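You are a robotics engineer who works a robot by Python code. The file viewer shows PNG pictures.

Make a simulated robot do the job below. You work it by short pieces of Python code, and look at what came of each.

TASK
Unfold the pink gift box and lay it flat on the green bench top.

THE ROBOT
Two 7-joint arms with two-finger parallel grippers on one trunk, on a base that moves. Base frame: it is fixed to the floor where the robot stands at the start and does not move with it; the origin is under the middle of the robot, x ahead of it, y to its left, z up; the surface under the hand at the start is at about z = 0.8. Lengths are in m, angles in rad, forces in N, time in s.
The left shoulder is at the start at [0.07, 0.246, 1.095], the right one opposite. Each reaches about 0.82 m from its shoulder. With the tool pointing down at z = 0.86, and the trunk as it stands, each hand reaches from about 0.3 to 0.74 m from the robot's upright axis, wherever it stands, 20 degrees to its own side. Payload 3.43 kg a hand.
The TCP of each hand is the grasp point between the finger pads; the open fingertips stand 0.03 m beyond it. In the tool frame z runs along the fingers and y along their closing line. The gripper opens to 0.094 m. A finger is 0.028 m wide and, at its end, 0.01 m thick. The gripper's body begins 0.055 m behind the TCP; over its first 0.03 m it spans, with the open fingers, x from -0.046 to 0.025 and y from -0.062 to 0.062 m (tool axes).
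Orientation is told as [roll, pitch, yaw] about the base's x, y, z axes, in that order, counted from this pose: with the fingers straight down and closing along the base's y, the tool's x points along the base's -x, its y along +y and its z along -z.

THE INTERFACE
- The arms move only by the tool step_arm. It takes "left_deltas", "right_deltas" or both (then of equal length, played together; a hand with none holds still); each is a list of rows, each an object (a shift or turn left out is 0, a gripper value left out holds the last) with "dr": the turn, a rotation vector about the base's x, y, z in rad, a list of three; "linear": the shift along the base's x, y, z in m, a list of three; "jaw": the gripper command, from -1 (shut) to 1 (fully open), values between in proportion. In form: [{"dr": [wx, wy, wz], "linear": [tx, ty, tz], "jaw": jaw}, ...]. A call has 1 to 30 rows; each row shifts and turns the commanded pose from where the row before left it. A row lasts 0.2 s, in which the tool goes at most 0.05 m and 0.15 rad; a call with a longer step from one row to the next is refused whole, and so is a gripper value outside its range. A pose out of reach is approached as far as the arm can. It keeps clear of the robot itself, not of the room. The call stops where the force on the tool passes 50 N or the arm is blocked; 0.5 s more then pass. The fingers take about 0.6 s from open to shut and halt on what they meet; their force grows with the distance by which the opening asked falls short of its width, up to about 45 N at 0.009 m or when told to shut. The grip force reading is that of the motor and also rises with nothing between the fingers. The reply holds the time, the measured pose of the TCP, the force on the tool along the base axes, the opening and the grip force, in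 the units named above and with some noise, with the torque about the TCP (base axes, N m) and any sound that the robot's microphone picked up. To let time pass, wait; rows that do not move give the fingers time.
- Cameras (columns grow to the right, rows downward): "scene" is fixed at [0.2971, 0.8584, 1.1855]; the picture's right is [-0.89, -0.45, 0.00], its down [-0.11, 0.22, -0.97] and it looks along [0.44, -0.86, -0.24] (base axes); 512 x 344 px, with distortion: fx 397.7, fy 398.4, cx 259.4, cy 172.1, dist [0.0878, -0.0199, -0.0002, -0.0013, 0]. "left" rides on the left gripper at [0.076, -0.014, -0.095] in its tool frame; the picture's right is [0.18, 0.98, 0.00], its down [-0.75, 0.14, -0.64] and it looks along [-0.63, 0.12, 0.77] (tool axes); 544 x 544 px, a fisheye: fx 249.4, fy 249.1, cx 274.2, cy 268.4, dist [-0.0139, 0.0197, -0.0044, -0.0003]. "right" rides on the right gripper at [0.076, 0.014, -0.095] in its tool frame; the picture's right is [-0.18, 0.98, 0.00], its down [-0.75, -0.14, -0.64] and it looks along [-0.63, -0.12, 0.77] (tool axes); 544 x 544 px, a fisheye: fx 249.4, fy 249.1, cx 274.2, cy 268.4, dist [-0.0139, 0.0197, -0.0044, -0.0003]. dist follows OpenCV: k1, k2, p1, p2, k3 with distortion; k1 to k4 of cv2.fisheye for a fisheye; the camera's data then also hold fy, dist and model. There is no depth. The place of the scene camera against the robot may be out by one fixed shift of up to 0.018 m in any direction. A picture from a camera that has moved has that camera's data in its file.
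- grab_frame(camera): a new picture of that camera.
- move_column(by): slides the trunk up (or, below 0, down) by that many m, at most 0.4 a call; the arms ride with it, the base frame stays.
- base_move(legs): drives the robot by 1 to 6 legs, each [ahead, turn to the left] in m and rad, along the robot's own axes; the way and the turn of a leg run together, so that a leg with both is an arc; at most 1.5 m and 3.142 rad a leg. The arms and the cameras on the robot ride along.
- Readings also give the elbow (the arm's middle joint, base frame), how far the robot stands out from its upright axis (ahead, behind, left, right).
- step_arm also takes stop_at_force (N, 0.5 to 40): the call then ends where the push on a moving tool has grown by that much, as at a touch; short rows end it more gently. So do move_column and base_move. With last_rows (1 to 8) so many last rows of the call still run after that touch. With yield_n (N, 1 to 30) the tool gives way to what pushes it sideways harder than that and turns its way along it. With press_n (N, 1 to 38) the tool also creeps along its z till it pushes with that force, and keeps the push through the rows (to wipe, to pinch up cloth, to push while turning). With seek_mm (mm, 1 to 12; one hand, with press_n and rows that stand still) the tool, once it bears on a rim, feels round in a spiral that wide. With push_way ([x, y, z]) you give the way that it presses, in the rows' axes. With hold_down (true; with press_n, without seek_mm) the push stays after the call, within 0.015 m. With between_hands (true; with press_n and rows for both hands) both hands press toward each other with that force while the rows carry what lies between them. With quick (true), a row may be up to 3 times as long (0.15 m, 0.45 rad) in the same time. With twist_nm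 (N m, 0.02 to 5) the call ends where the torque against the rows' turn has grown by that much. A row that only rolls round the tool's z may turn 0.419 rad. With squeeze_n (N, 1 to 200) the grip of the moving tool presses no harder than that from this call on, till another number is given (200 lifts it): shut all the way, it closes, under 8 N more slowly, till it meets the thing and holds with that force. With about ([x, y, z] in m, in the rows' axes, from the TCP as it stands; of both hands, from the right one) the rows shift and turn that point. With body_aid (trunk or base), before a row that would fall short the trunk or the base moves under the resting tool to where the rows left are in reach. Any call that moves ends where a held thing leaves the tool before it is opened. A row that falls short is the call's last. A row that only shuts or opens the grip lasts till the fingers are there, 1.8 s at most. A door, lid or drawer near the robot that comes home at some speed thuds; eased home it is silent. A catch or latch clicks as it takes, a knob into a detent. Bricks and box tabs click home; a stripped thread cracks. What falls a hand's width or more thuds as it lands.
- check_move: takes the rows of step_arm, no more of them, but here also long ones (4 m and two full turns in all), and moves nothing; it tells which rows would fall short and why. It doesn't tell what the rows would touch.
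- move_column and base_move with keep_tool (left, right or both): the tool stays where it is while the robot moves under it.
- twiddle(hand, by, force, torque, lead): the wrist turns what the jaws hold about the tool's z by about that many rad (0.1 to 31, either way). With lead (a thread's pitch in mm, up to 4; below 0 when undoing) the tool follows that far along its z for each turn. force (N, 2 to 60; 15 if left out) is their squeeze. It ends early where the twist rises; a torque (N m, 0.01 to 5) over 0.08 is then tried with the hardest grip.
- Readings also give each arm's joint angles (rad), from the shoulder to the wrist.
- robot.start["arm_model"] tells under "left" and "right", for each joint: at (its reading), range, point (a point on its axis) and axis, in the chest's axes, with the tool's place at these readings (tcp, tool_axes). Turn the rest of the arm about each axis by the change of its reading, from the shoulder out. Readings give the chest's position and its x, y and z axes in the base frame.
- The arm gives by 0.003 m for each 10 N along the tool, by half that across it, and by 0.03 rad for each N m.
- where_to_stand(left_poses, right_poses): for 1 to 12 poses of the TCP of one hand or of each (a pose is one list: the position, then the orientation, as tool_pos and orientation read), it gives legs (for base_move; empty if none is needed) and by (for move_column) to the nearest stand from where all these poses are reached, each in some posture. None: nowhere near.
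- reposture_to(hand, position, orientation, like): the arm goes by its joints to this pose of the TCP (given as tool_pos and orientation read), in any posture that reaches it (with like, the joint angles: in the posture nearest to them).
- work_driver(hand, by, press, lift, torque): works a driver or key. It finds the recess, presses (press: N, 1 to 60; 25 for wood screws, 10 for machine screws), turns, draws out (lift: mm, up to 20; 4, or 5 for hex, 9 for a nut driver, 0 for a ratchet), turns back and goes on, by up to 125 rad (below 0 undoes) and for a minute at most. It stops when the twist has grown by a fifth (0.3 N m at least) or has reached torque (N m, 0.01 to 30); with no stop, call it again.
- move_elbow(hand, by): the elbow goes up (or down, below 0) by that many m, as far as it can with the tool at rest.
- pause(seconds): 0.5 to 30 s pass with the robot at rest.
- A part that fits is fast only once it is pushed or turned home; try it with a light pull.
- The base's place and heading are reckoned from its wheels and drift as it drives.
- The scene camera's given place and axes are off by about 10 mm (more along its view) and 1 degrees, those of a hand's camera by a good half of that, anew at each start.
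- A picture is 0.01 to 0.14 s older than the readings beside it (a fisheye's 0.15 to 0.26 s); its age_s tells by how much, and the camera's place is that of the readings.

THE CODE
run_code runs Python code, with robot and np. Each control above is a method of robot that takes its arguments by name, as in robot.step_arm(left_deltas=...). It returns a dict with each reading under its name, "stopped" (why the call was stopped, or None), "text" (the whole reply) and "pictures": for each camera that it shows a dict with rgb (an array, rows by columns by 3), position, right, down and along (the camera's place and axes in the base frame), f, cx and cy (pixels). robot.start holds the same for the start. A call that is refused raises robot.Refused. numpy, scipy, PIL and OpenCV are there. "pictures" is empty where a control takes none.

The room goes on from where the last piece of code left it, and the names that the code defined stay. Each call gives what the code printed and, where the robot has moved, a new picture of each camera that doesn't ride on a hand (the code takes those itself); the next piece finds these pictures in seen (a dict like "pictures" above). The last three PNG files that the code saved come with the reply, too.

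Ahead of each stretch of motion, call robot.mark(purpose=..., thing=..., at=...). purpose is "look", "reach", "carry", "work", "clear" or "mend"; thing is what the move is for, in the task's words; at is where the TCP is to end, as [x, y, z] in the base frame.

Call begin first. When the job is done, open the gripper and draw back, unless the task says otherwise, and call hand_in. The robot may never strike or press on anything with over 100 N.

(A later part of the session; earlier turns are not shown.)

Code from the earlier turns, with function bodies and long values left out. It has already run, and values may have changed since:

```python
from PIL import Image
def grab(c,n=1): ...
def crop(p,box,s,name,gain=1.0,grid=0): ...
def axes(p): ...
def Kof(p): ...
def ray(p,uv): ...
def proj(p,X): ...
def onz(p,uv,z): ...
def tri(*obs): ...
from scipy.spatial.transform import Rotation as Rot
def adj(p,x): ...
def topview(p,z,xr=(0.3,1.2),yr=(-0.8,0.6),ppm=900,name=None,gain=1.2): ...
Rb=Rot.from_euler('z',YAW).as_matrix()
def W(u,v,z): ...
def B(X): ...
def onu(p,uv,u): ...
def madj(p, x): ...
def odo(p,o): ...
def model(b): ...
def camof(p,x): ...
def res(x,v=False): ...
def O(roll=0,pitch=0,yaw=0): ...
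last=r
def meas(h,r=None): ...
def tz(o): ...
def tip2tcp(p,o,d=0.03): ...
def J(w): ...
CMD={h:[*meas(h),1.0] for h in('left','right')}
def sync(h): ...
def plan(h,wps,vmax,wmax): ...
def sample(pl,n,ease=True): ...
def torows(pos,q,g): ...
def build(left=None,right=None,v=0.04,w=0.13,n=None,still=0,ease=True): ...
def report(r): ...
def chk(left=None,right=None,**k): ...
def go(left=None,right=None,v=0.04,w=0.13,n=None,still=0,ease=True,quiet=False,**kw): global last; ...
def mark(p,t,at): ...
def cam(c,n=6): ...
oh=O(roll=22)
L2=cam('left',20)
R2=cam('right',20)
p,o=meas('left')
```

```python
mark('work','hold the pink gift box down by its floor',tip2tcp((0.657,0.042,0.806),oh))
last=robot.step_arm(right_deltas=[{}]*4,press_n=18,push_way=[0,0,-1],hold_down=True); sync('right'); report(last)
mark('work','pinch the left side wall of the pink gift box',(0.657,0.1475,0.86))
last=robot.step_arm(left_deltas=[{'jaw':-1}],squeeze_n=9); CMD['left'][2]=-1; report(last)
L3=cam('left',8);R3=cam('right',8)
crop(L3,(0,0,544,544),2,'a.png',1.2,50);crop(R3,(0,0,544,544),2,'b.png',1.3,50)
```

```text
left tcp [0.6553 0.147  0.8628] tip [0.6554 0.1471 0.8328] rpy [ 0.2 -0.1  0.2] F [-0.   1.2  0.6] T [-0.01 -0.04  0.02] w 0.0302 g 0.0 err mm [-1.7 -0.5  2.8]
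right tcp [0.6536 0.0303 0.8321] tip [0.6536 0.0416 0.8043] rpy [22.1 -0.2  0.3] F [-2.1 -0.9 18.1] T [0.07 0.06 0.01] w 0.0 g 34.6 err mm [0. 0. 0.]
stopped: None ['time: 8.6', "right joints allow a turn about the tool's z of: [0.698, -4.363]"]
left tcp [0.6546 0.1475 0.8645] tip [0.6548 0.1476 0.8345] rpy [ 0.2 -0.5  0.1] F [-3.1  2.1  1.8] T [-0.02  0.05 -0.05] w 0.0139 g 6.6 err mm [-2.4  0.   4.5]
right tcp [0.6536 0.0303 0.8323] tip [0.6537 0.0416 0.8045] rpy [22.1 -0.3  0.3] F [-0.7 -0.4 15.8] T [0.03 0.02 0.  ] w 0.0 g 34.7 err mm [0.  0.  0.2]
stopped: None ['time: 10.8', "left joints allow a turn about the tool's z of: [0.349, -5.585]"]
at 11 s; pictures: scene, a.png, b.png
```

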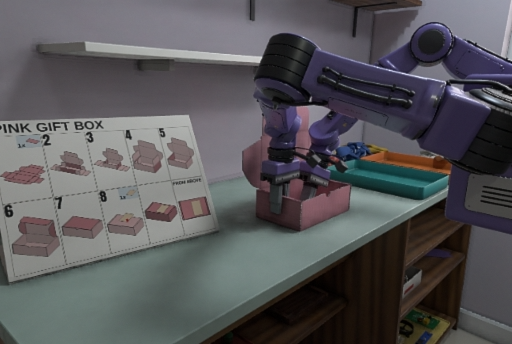

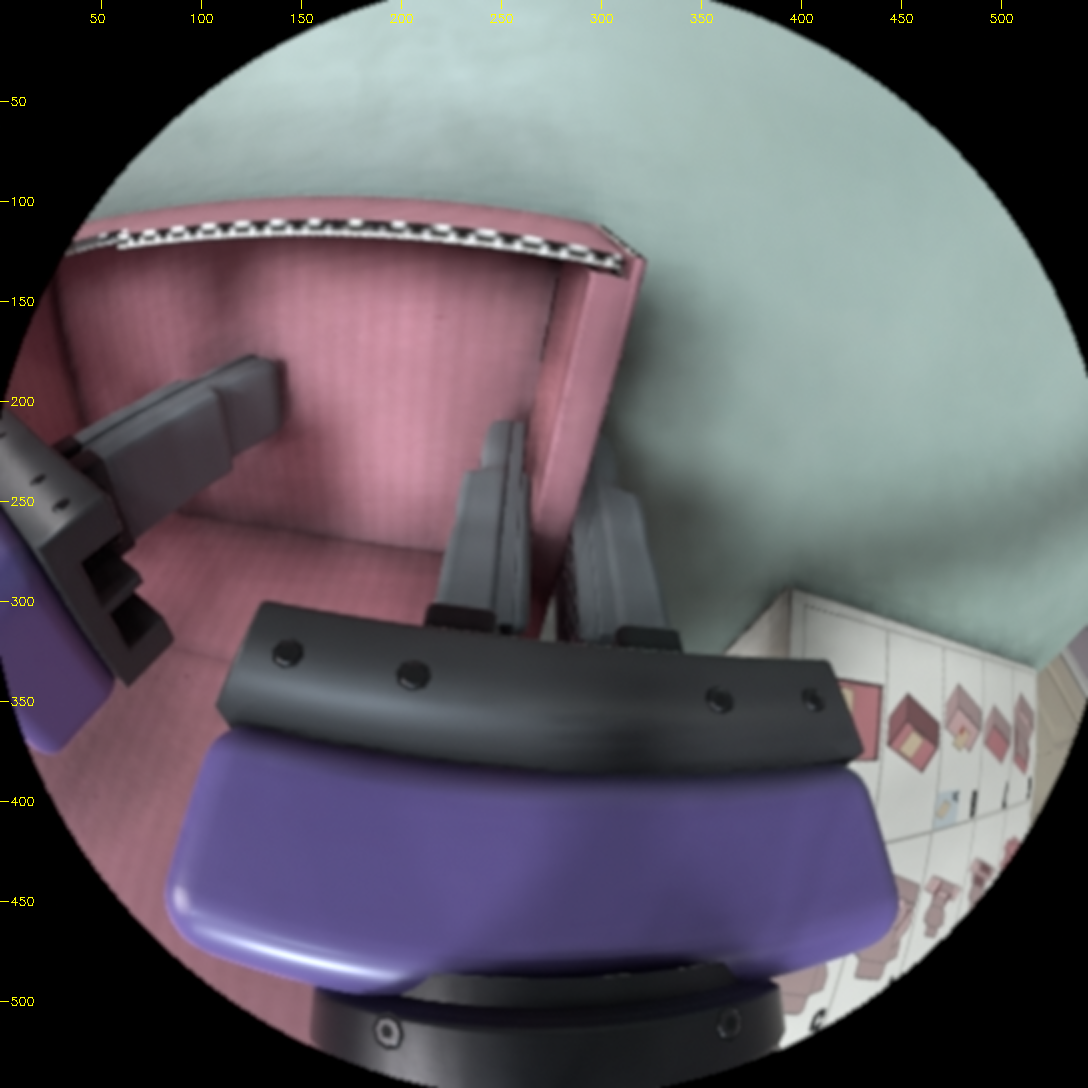

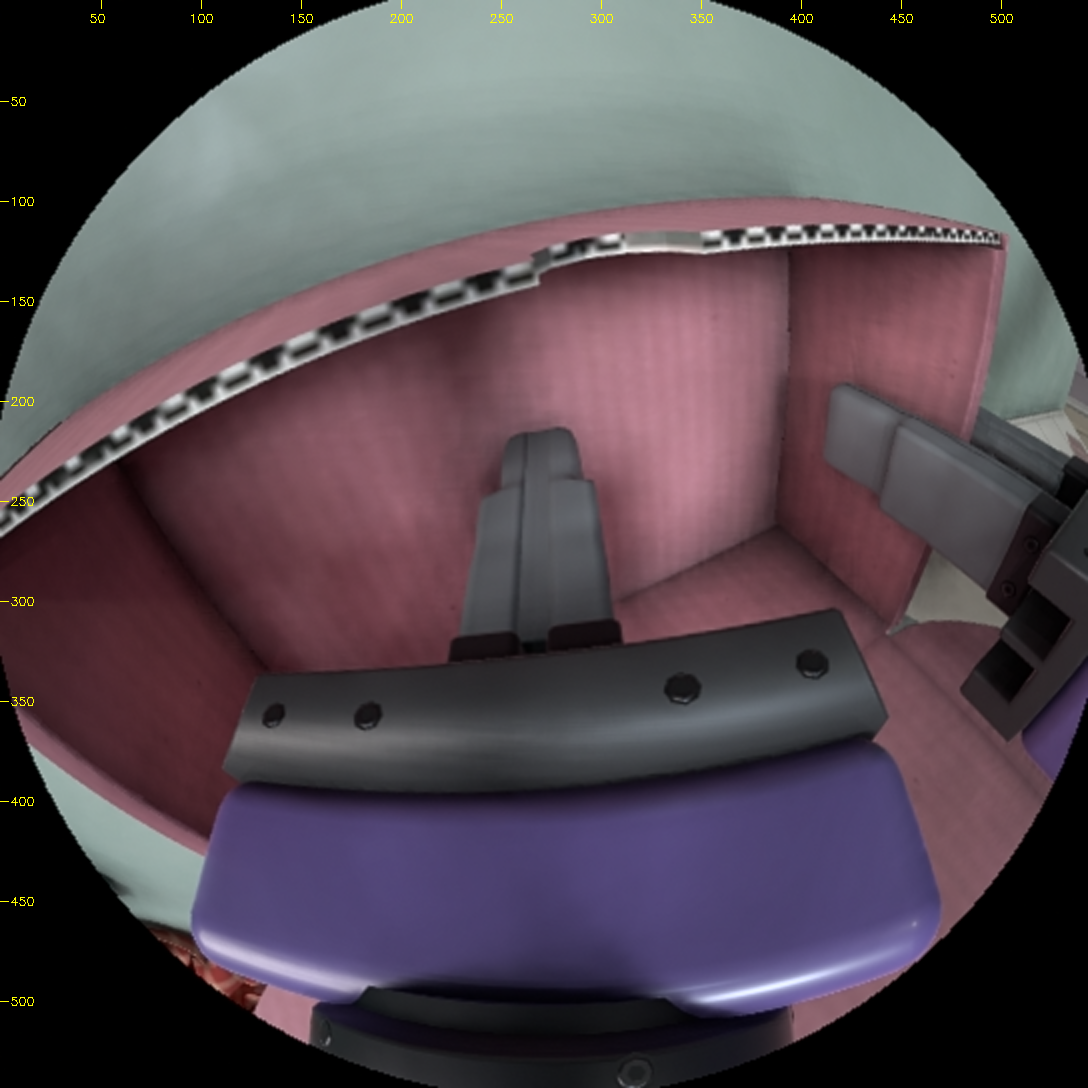

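```python
L3=cam('left',10)
crop(L3,(200,100,350,330),6,'a.png',1.7,10)
S3=cam('scene',8);crop(S3,(230,90,380,240),7,'b.png',1.7,10)
print(last['text'])
for uv in [(322.5,129),(295,135),(284,260),(268,260)]: print(uv,B(onz(L3,uv,0.875)))
```

```text
time: 10.8
left_tool_pos: [0.6701, -0.0343, 0.8645]
left_orientation: [0.004, -0.008, -0.271]
left_ft_force: [-2.4, 2.9, 1.8]
left_mean force: [0.32, 0.72, 0.35]
left_ft_torque: [-0.01, 0.05, -0.05]
left_width: 0.0139
left_grasp_force: 6.6
left_joint angles: [1.932, 0.51, 0.991, 1.637, 1.484, 1.386, -2.567]
left_elbow: [0.5402, 0.253, 1.1737]
right_tool_pos: [0.6376, -0.1469, 0.8323]
right_orientation: [0.385, -0.005, -0.268]
right_ft_force: [-0.8, -0.2, 15.8]
right_mean force: [-2.39, 0.17, 16.99]
right_still pressing with: 18
right_ft_torque: [0.03, 0.01, 0.0]
right_width: 0.0
right_grasp_force: 34.7
right_joint angles: [2.225, -0.229, 0.305, 1.51, 0.635, -0.705, 0.175]
right_elbow: [0.388, -0.2644, 1.2427]
left joints allow a turn about the tool's z of: [0.349, -5.585]
trunk travel left (down, up): [-0.675, 0.165]
robot x, y, heading: [0.1333, -0.0221, -0.263]
stands out: [0.579, 0.272, 0.444, 0.311]
chest position: [0.1311, -0.0174, 1.0944]
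chest axes: [[0.9646, -0.2637, 0.0026], [0.2637, 0.9646, -0.0002], [-0.0025, 0.0008, 1.0]]
(322.5, 129) [0.5856 0.1518 0.875 ]
(295, 135) [0.5897 0.1434 0.875 ]
(284, 260) [0.6421 0.1504 0.875 ]
(268, 260) [0.6434 0.1436 0.875 ]
at 11 s; pictures: a.png, b.png
```

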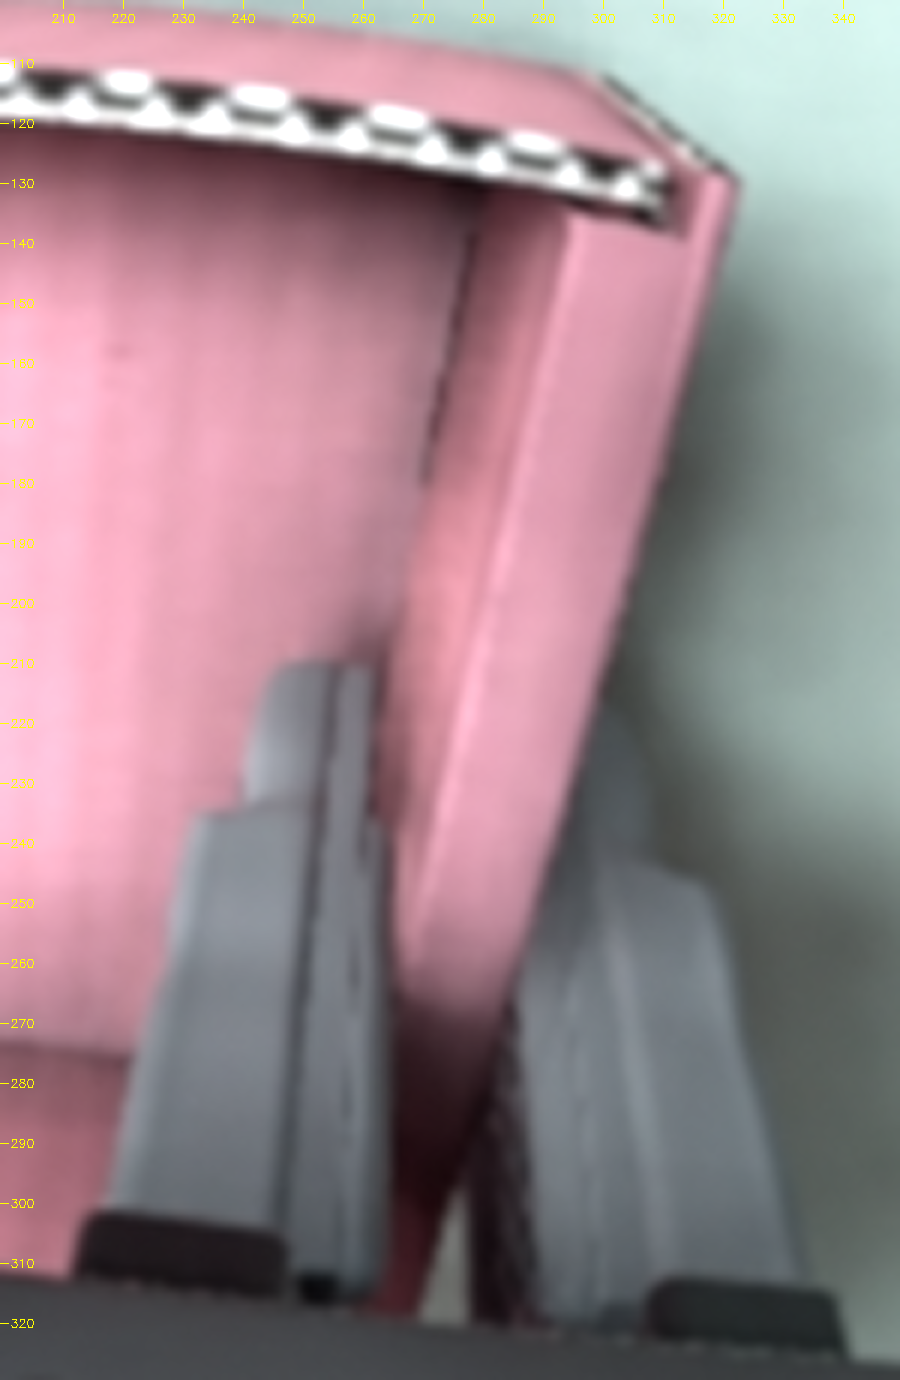

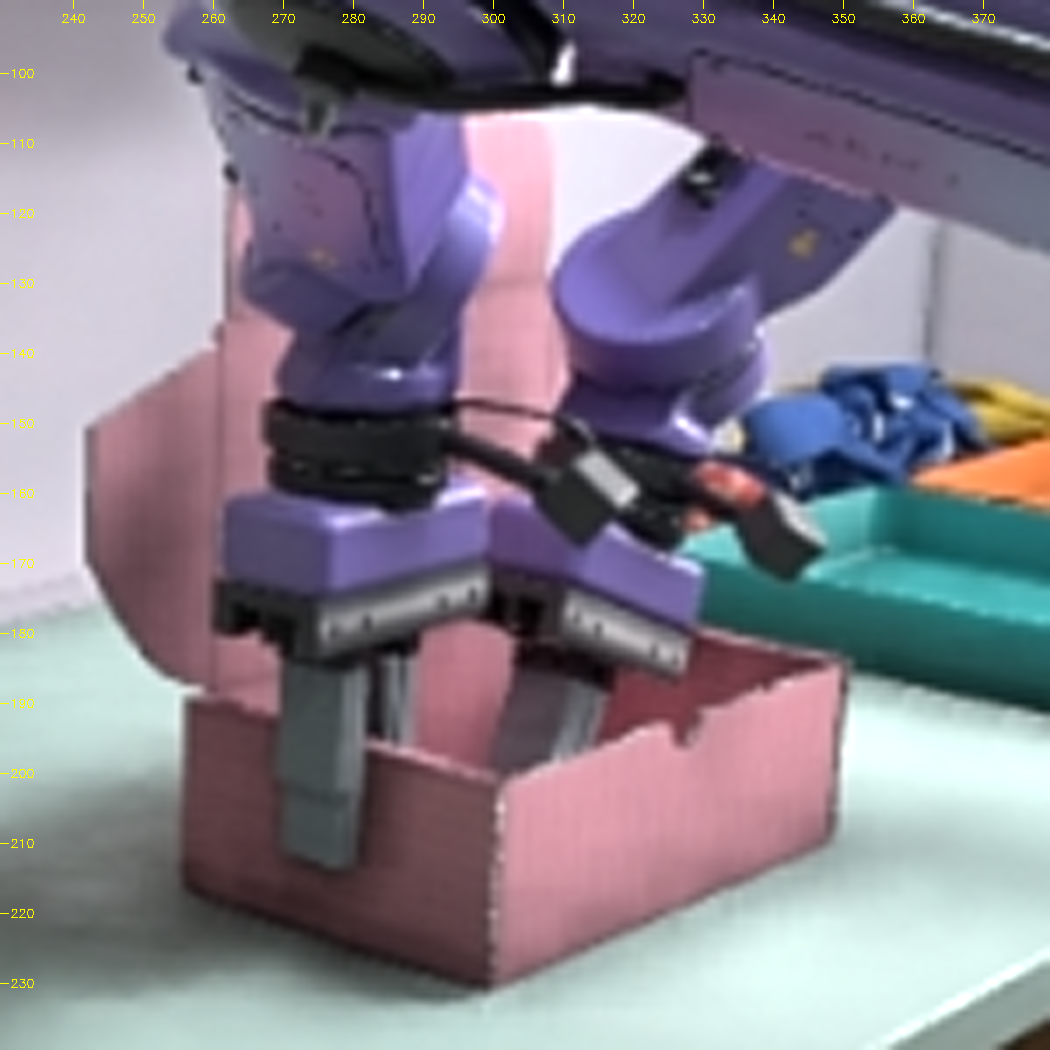

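```python
mark('work','lift the left inner wall of the pink gift box out of its slots',(0.655,0.1475,0.874))
def rel(h,d,n=4,jaw=None,dr=(0,0,0),still=0,**kw):
    global last
    row={'linear':(Rb@np.array(d)/n).tolist(),'dr':(Rb@np.array(dr)/n).tolist()}
    if jaw is not None: row['jaw']=jaw; CMD[h][2]=jaw
    last=robot.step_arm(**{h+'_deltas':[row]*n+[{}]*still},**kw)
    CMD[h][0]=CMD[h][0]+np.array(d);CMD[h][1]=Rot.from_rotvec(dr)*CMD[h][1]
    if last['stopped']: sync(h)
    report(last)
sync('left')
rel('left',(0,0,0.010),4,still=2)
L4=cam('left',8);R4=cam('right',8)
crop(L4,(200,100,350,330),6,'a.png',1.7,10);crop(R4,(360,90,544,340),5,'b.png',1.6,10)
```

```text
left tcp [0.6561 0.1479 0.8701] tip [0.6564 0.1481 0.8401] rpy [ 0.2 -0.6 -0. ] F [-0.9  1.1 -9.2] T [-0.03 -0.02 -0.1 ] w 0.014 g 7.0 err mm [ 1.5  0.4 -4.4]
right tcp [0.6537 0.0301 0.8347] tip [0.6538 0.0414 0.8069] rpy [22.1 -0.3  0. ] F [-1.8 -1.3 18.3] T [-0.02  0.03 -0.08] w 0.0 g 34.5 err mm [ 0.1 -0.2  2.6]
stopped: None ['time: 12.3', "left joints allow a turn about the tool's z of: [0.349, -5.585]"]
at 12 s; pictures: scene, a.png, b.png
```

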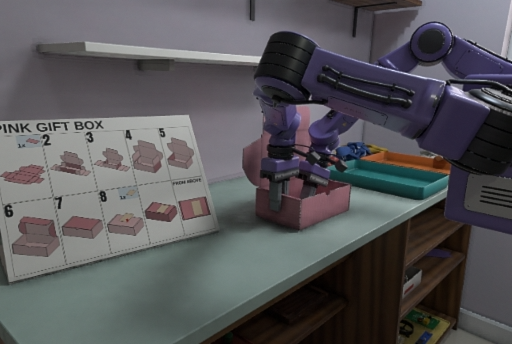

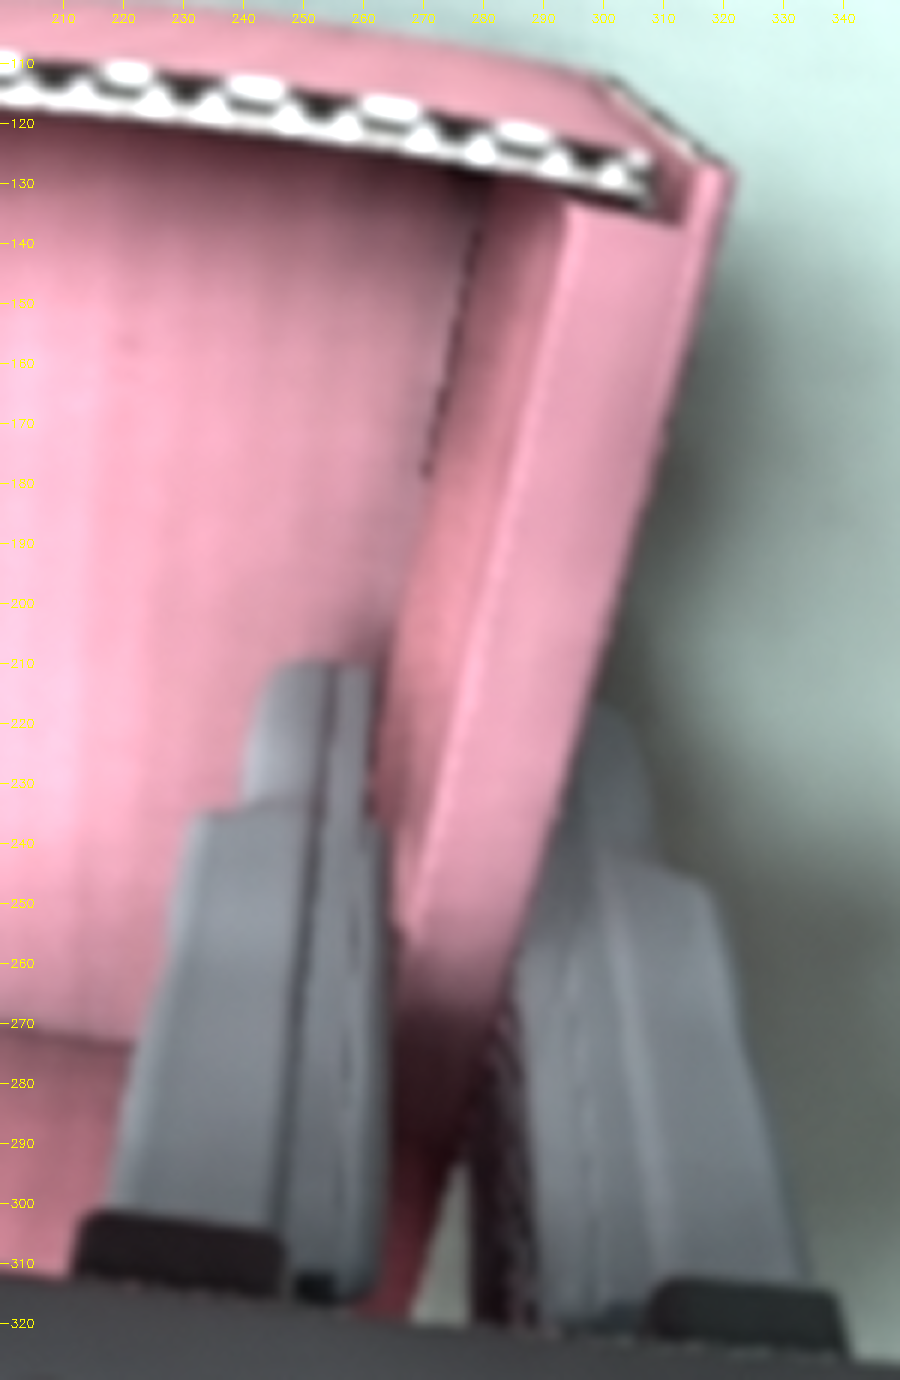

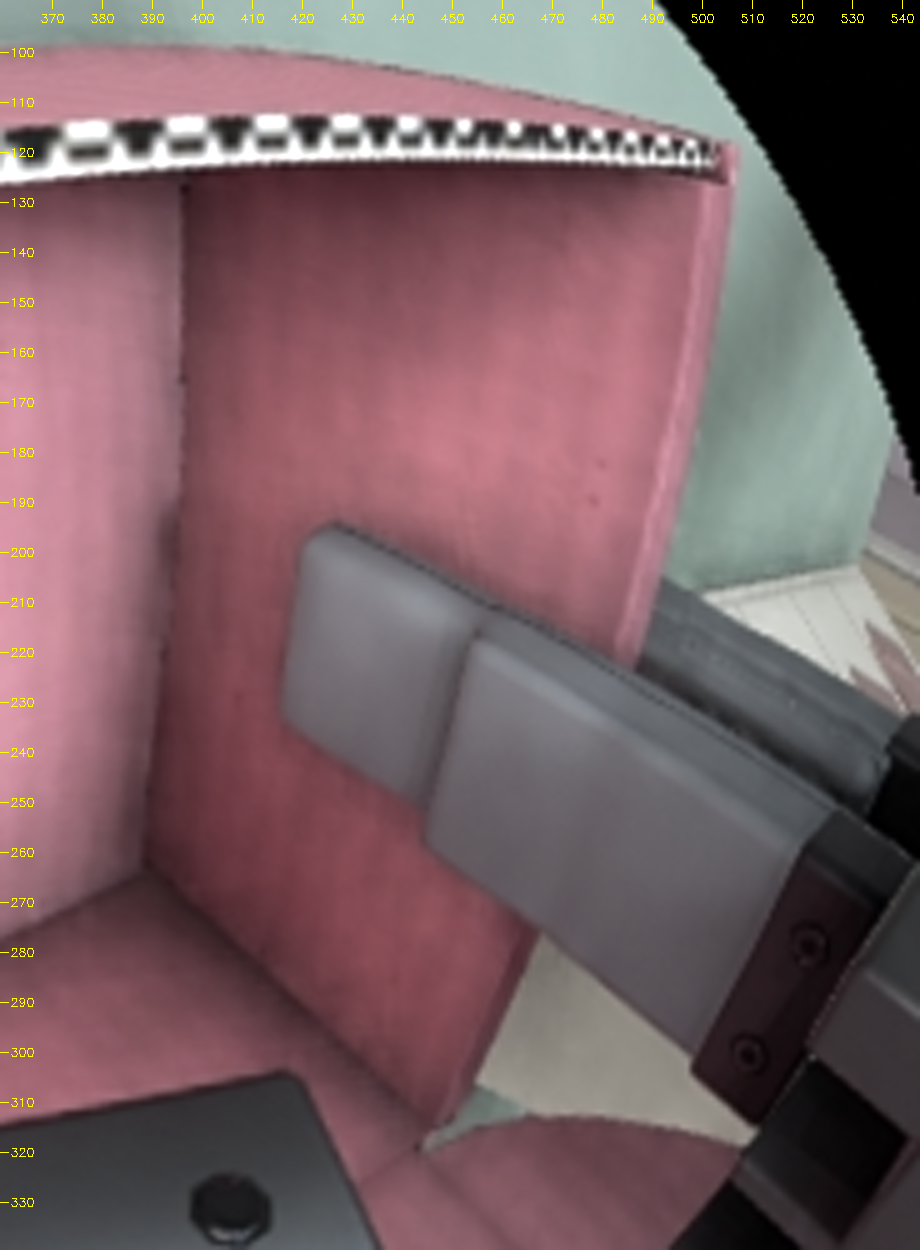

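```python
mark('work','hold the pink gift box down by its floor',meas('right')[0])
last=robot.step_arm(right_deltas=[{}]*3,press_n=35,push_way=[0,0,-1],hold_down=True); sync('right'); report(last)
mark('work','lift the left inner wall of the pink gift box out of its slots',(0.655,0.1475,0.88))
rel('left',(0,0,0.008),4,still=2)
L5=cam('left',8);R5=cam('right',8)
crop(L5,(200,100,350,330),6,'a.png',1.7,10);crop(R5,(360,90,544,340),5,'b.png',1.6,10)
```

```text
left tcp [0.6559 0.1483 0.8698] tip [0.6563 0.1484 0.8398] rpy [ 0.2 -0.7 -0. ] F [  1.1   3.2 -10. ] T [-0.01  0.05 -0.08] w 0.0143 g 7.6 err mm [ 1.3  0.8 -4.7]
right tcp [0.6553 0.0306 0.8318] tip [0.6554 0.0419 0.804 ] rpy [22.2 -0.4  0.2] F [-2.6 -2.6 30.6] T [ 0.08  0.08 -0.06] w 0.0 g 34.9 err mm [0. 0. 0.]
stopped: None ['time: 13.1', "right joints allow a turn about the tool's z of: [0.698, -4.363]"]
left tcp [0.6551 0.1479 0.8833] tip [0.6555 0.148  0.8533] rpy [ 0.2 -0.7 -0.2] F [-1.1  5.2 -1.1] T [ 0.21  0.08 -0.13] w 0.0088 g 22.9 err mm [0. 0. 0.]
right tcp [0.6552 0.0305 0.8317] tip [0.6555 0.0419 0.804 ] rpy [22.5 -0.6  0.2] F [-0.5 -2.1 34.5] T [0.14 0.09 0.02] w 0.0 g 34.3 err mm [-0.1 -0.1 -0.1]
stopped: stopped in row 6 (left hand): the held thing left the tool; the commanded pose is now the measured one ['time: 15.0', "left joints allow a turn about the tool's z of: [0.349, -5.585]", 'stopped in row 6 (left hand): the held thing left the tool; the commanded pose is now the measured one']
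at 15 s; pictures: scene, a.png, b.png
```

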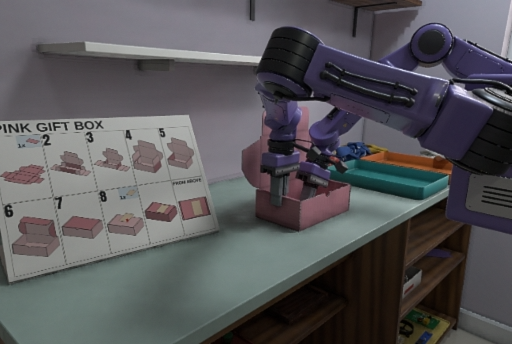

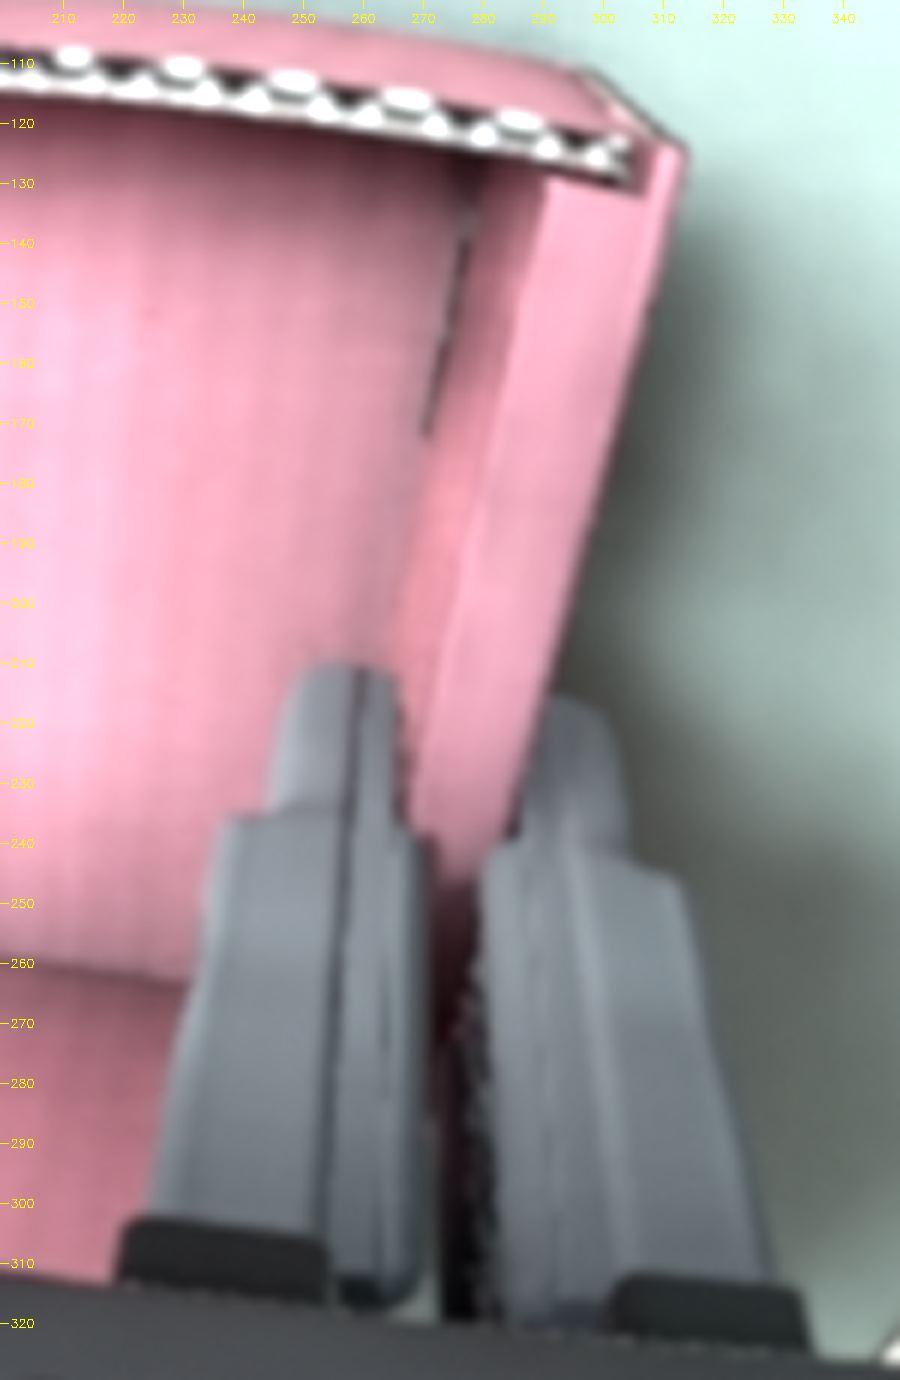

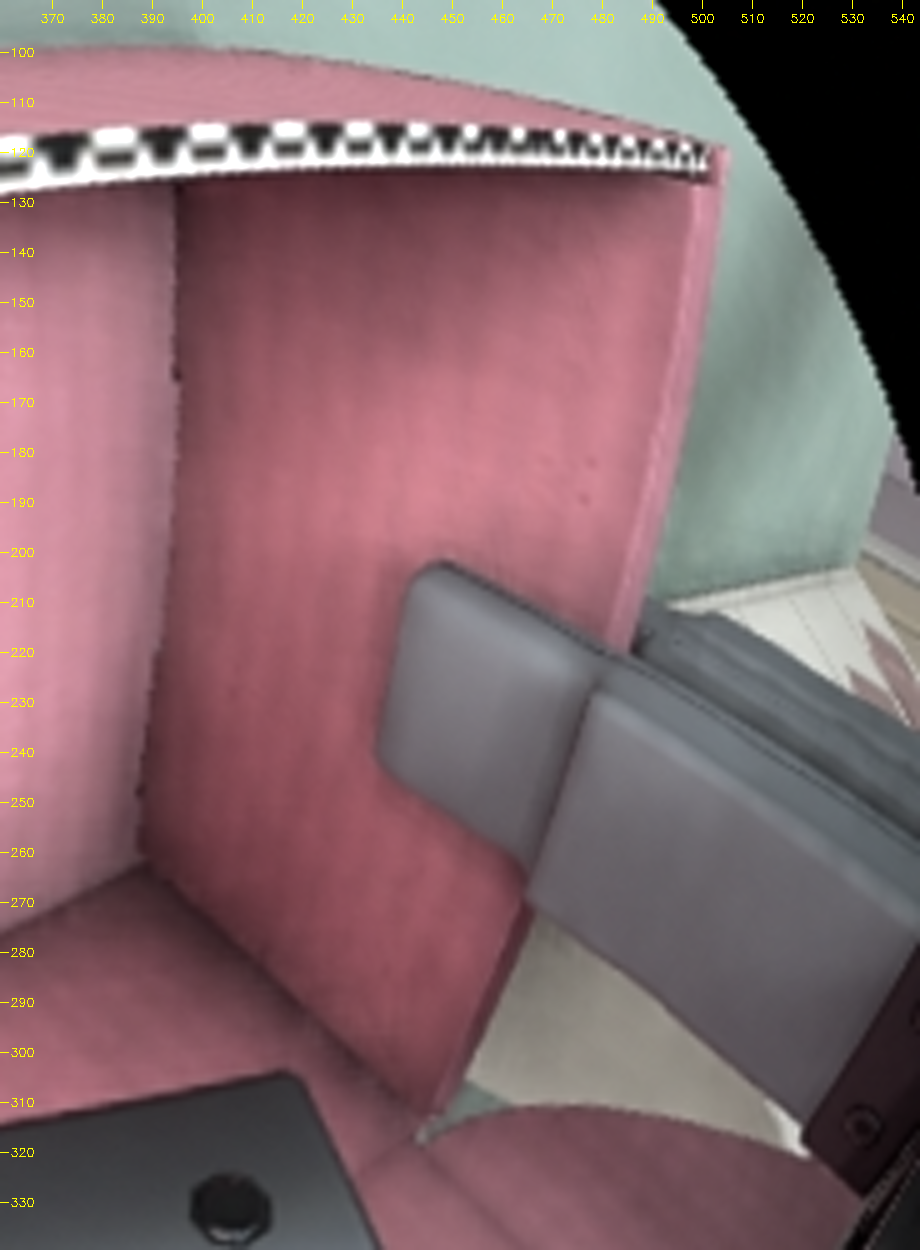

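```python
L5=cam('left',20);R5=cam('right',20)
def side(ps,box,s,name,gain=1.6):
    a=np.hstack([crop(p,box,s,'/tmp/t.png',gain,10) for p in ps]);Image.fromarray(a).save(name)
side([R3,R4,R5],(475,105,520,165),11,'a.png')
side([R3,R4,R5],(370,110,415,280),7,'b.png',2.2)
side([R3,R4,R5],(425,280,475,335),10,'c.png',2.2)
```

```text
at 15 s; pictures: b.png, t.png, c.png
```

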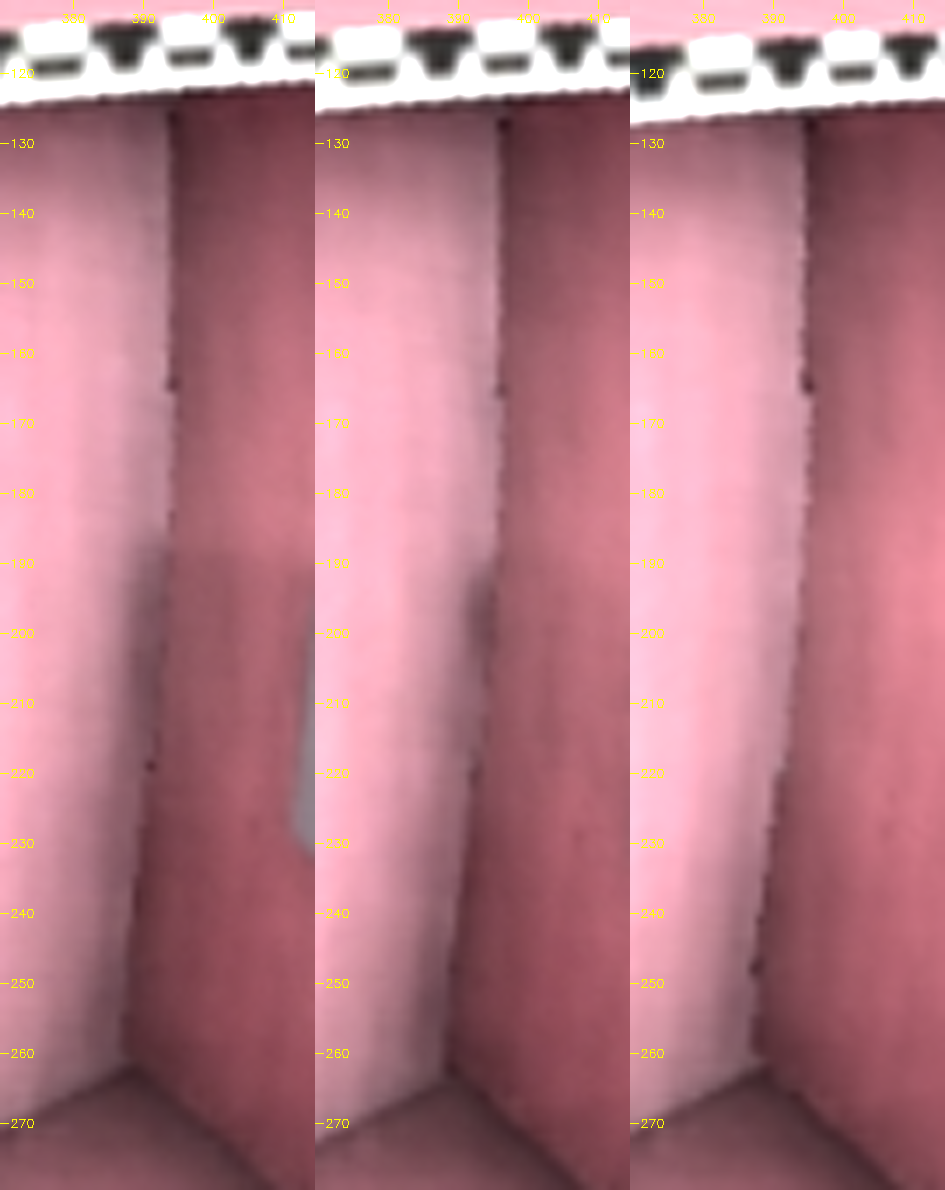

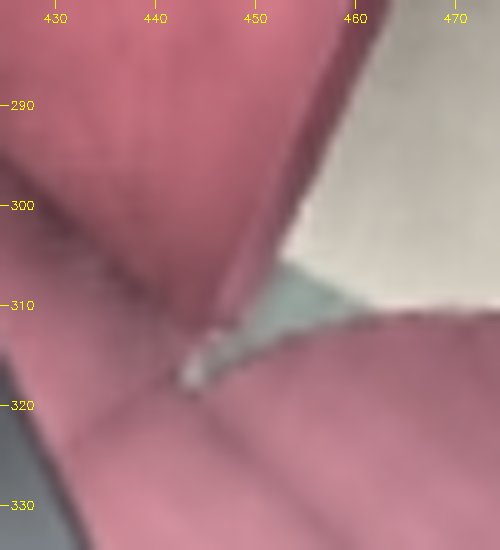

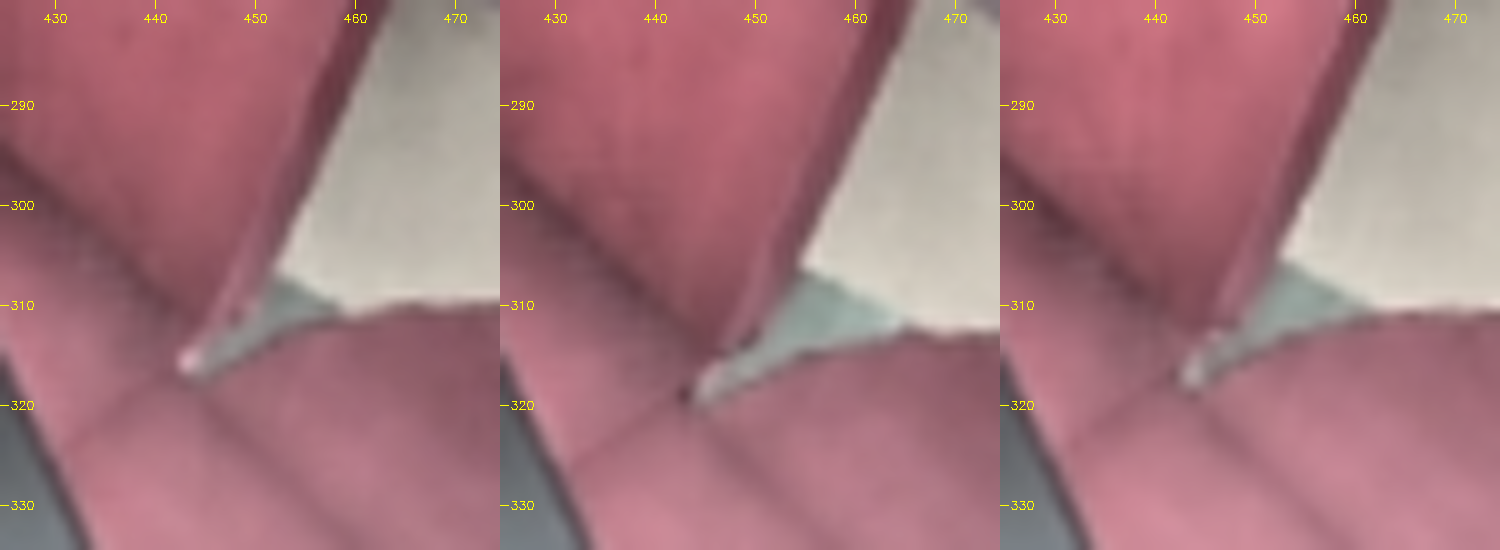

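```python
oh2=O(roll=43)
print(CMD['right'][0],meas('right')[0])
sync('right')
Rw=[(tip2tcp((0.657,0.06,0.814),O(roll=30)),O(roll=30),-1),(tip2tcp((0.657,0.103,0.813),oh2),oh2,-1)]
chk(None,Rw)
```

```text
[0.6553 0.0306 0.8318] [0.6552 0.0305 0.8317]
5 every row is in reach
at 15 s; pictures: scene
```

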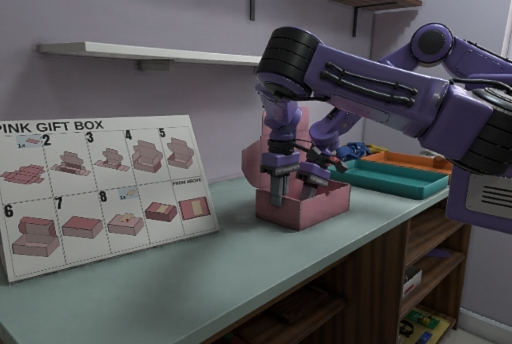

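```python
mark('work','hold the pink gift box down near its left wall',tip2tcp((0.657,0.103,0.808),oh2))
Rw=[(tip2tcp((0.656,0.048,0.818),O(roll=26)),O(roll=26),-1),(tip2tcp((0.657,0.101,0.818),oh2),oh2,-1)]
go(None,Rw,v=0.02,w=0.1)
R6=cam('right',4);S6=cam('scene',4)
crop(R6,(0,0,544,544),2,'a.png',1.4,50);crop(S6,(230,90,380,240),7,'b.png',1.7,10)
```

```text
left tcp [0.6565 0.1473 0.8828] tip [0.6569 0.1476 0.8528] rpy [ 0.5 -0.8 -0.3] F [-1.1  6.8  1.3] T [ 0.21  0.03 -0.14] w 0.0088 g 22.4 err mm [ 1.4 -0.5 -0.5]
right tcp [0.6562 0.0752 0.8301] tip [0.6562 0.0953 0.8078] rpy [42.   0.1  0. ] F [  1.  -12.1  11.8] T [-0.19 -0.06 -0.01] w 0.0 g 35.5 err mm [-0.8 -5.4 -9.8]
stopped: None ['time: 16.8', "right joints allow a turn about the tool's z of: [3.316, -4.014]"]
at 17 s; pictures: scene, a.png, b.png
```

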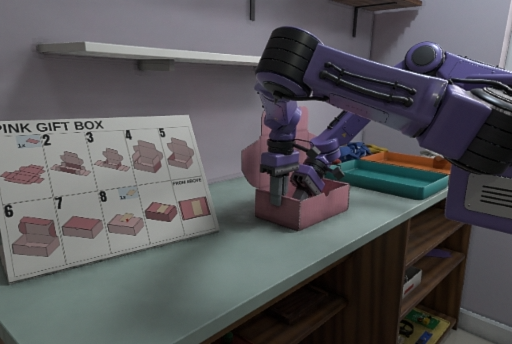

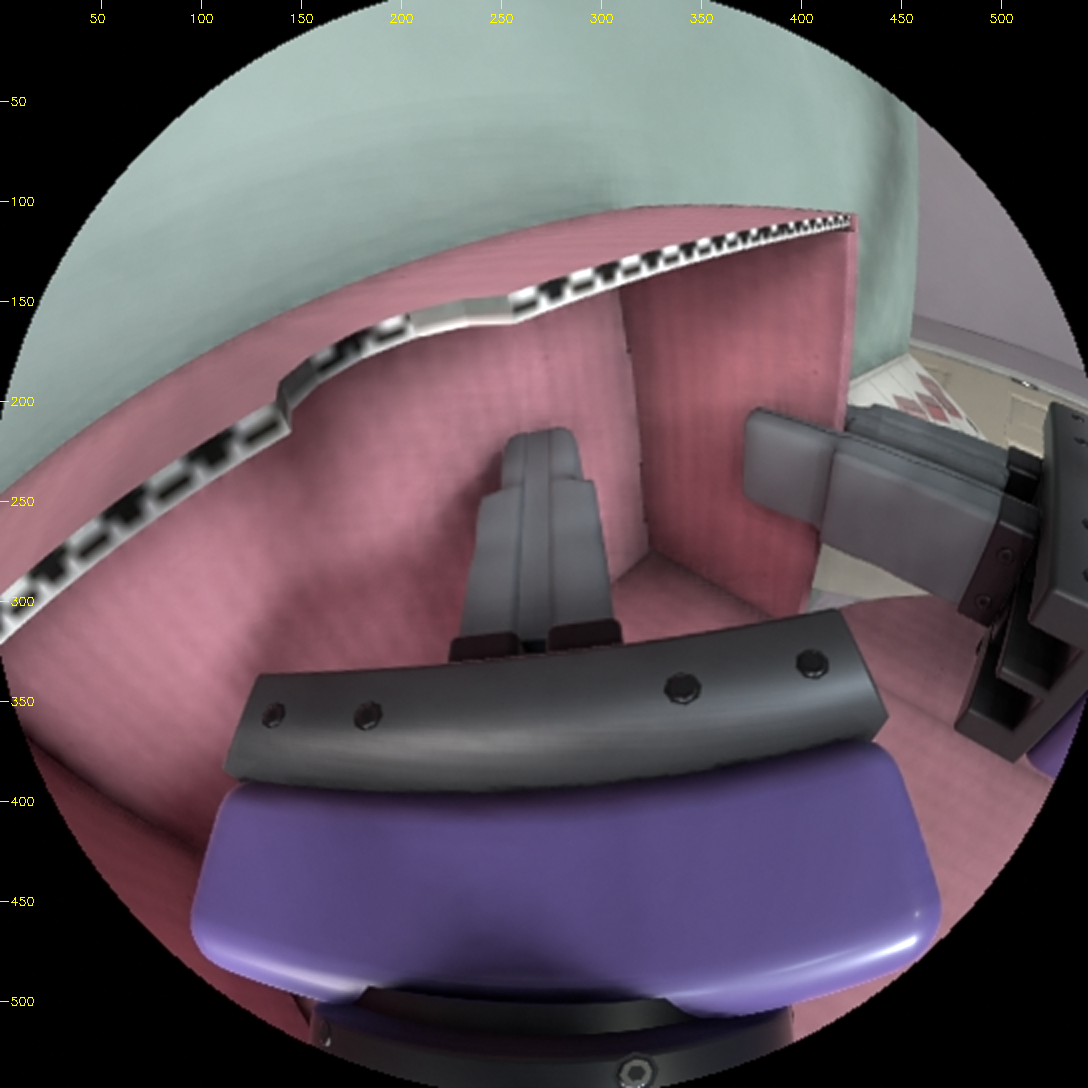

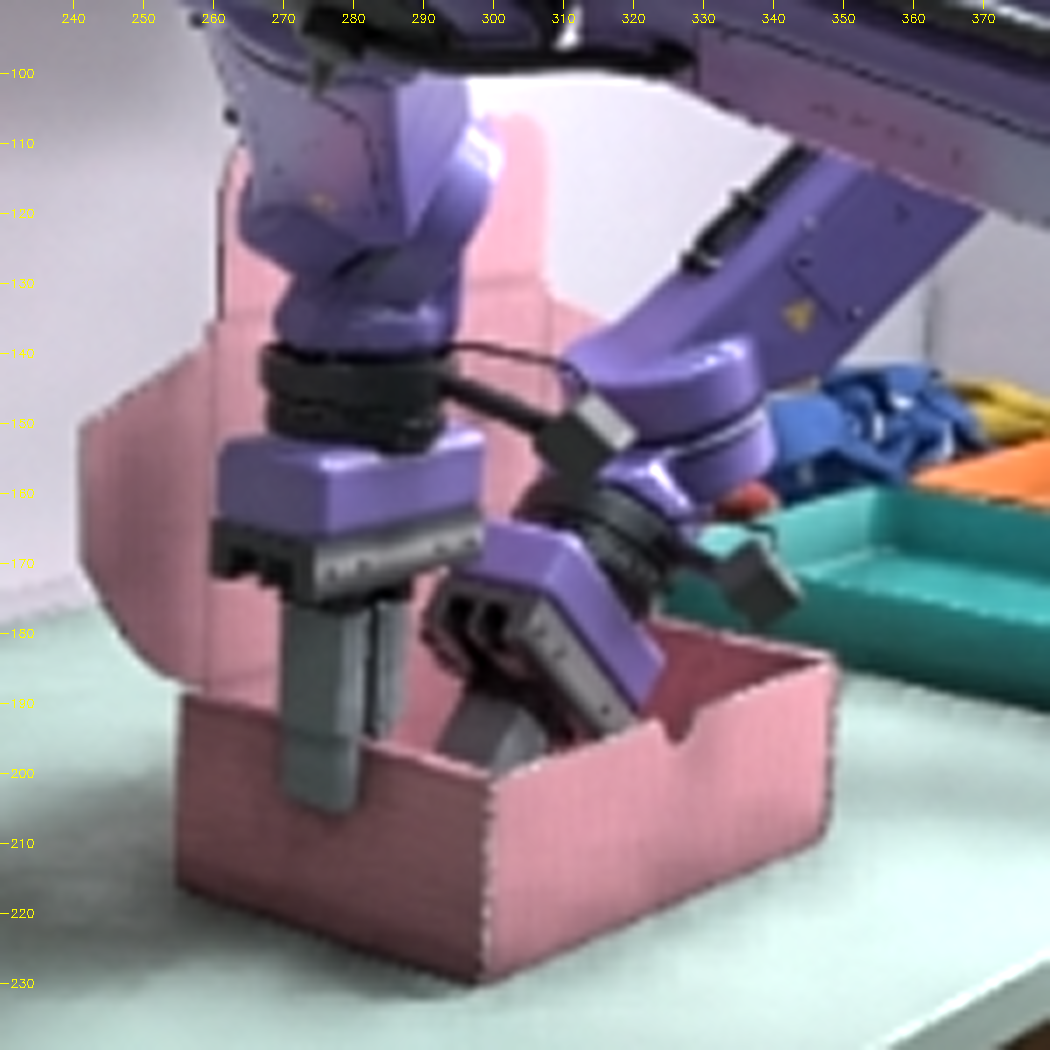

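```python
mark('work','hold the pink gift box down near its left wall',meas('right')[0])
last=robot.step_arm(right_deltas=[{'linear':list(W(0,-0.002,0))}]*2+[{}]*2,press_n=38,push_way=[0,0,-1],hold_down=True); sync('right'); report(last)
mark('work','lift the left inner wall of the pink gift box out of its slots',(0.656,0.149,0.893))
rel('left',(0,0.002,0.011),5,still=2,squeeze_n=13)
L7=cam('left',8);R7=cam('right',8)
crop(L7,(200,100,350,330),6,'a.png',1.7,10);crop(R7,(290,90,460,320),6,'b.png',1.6,10)
```

```text
left tcp [0.6565 0.1473 0.8828] tip [0.6569 0.1475 0.8528] rpy [ 0.3 -0.7 -0.2] F [ 4.9  4.8 -1.5] T [ 0.18  0.21 -0.17] w 0.0088 g 22.8 err mm [ 1.4 -0.5 -0.5]
right tcp [0.6561 0.0752 0.828 ] tip [0.656  0.0958 0.8062] rpy [43.4  0.1  0.2] F [-2.7 -5.3 36.2] T [0.36 0.06 0.01] w 0.0 g 34.8 err mm [0. 0. 0.]
stopped: None ['time: 17.8', "right joints allow a turn about the tool's z of: [3.316, -4.014]"]
left tcp [0.6567 0.1474 0.8835] tip [0.6571 0.1474 0.8535] rpy [-0.  -0.9 -0.3] F [  6.8  -0.1 -22.6] T [-0.08 -0.08 -0.06] w 0.0088 g 22.3 err mm [  1.6  -2.5 -10.8]
right tcp [0.6562 0.075  0.828 ] tip [0.656  0.0957 0.8063] rpy [43.7  0.2  0.2] F [-4.7 -3.7 38.3] T [ 0.42  0.08 -0.03] w 0.0 g 34.9 err mm [ 0.1 -0.2  0. ]
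stopped: None ['time: 19.2', "left joints allow a turn about the tool's z of: [0.349, -5.585]"]
at 19 s; pictures: scene, a.png, b.png
```

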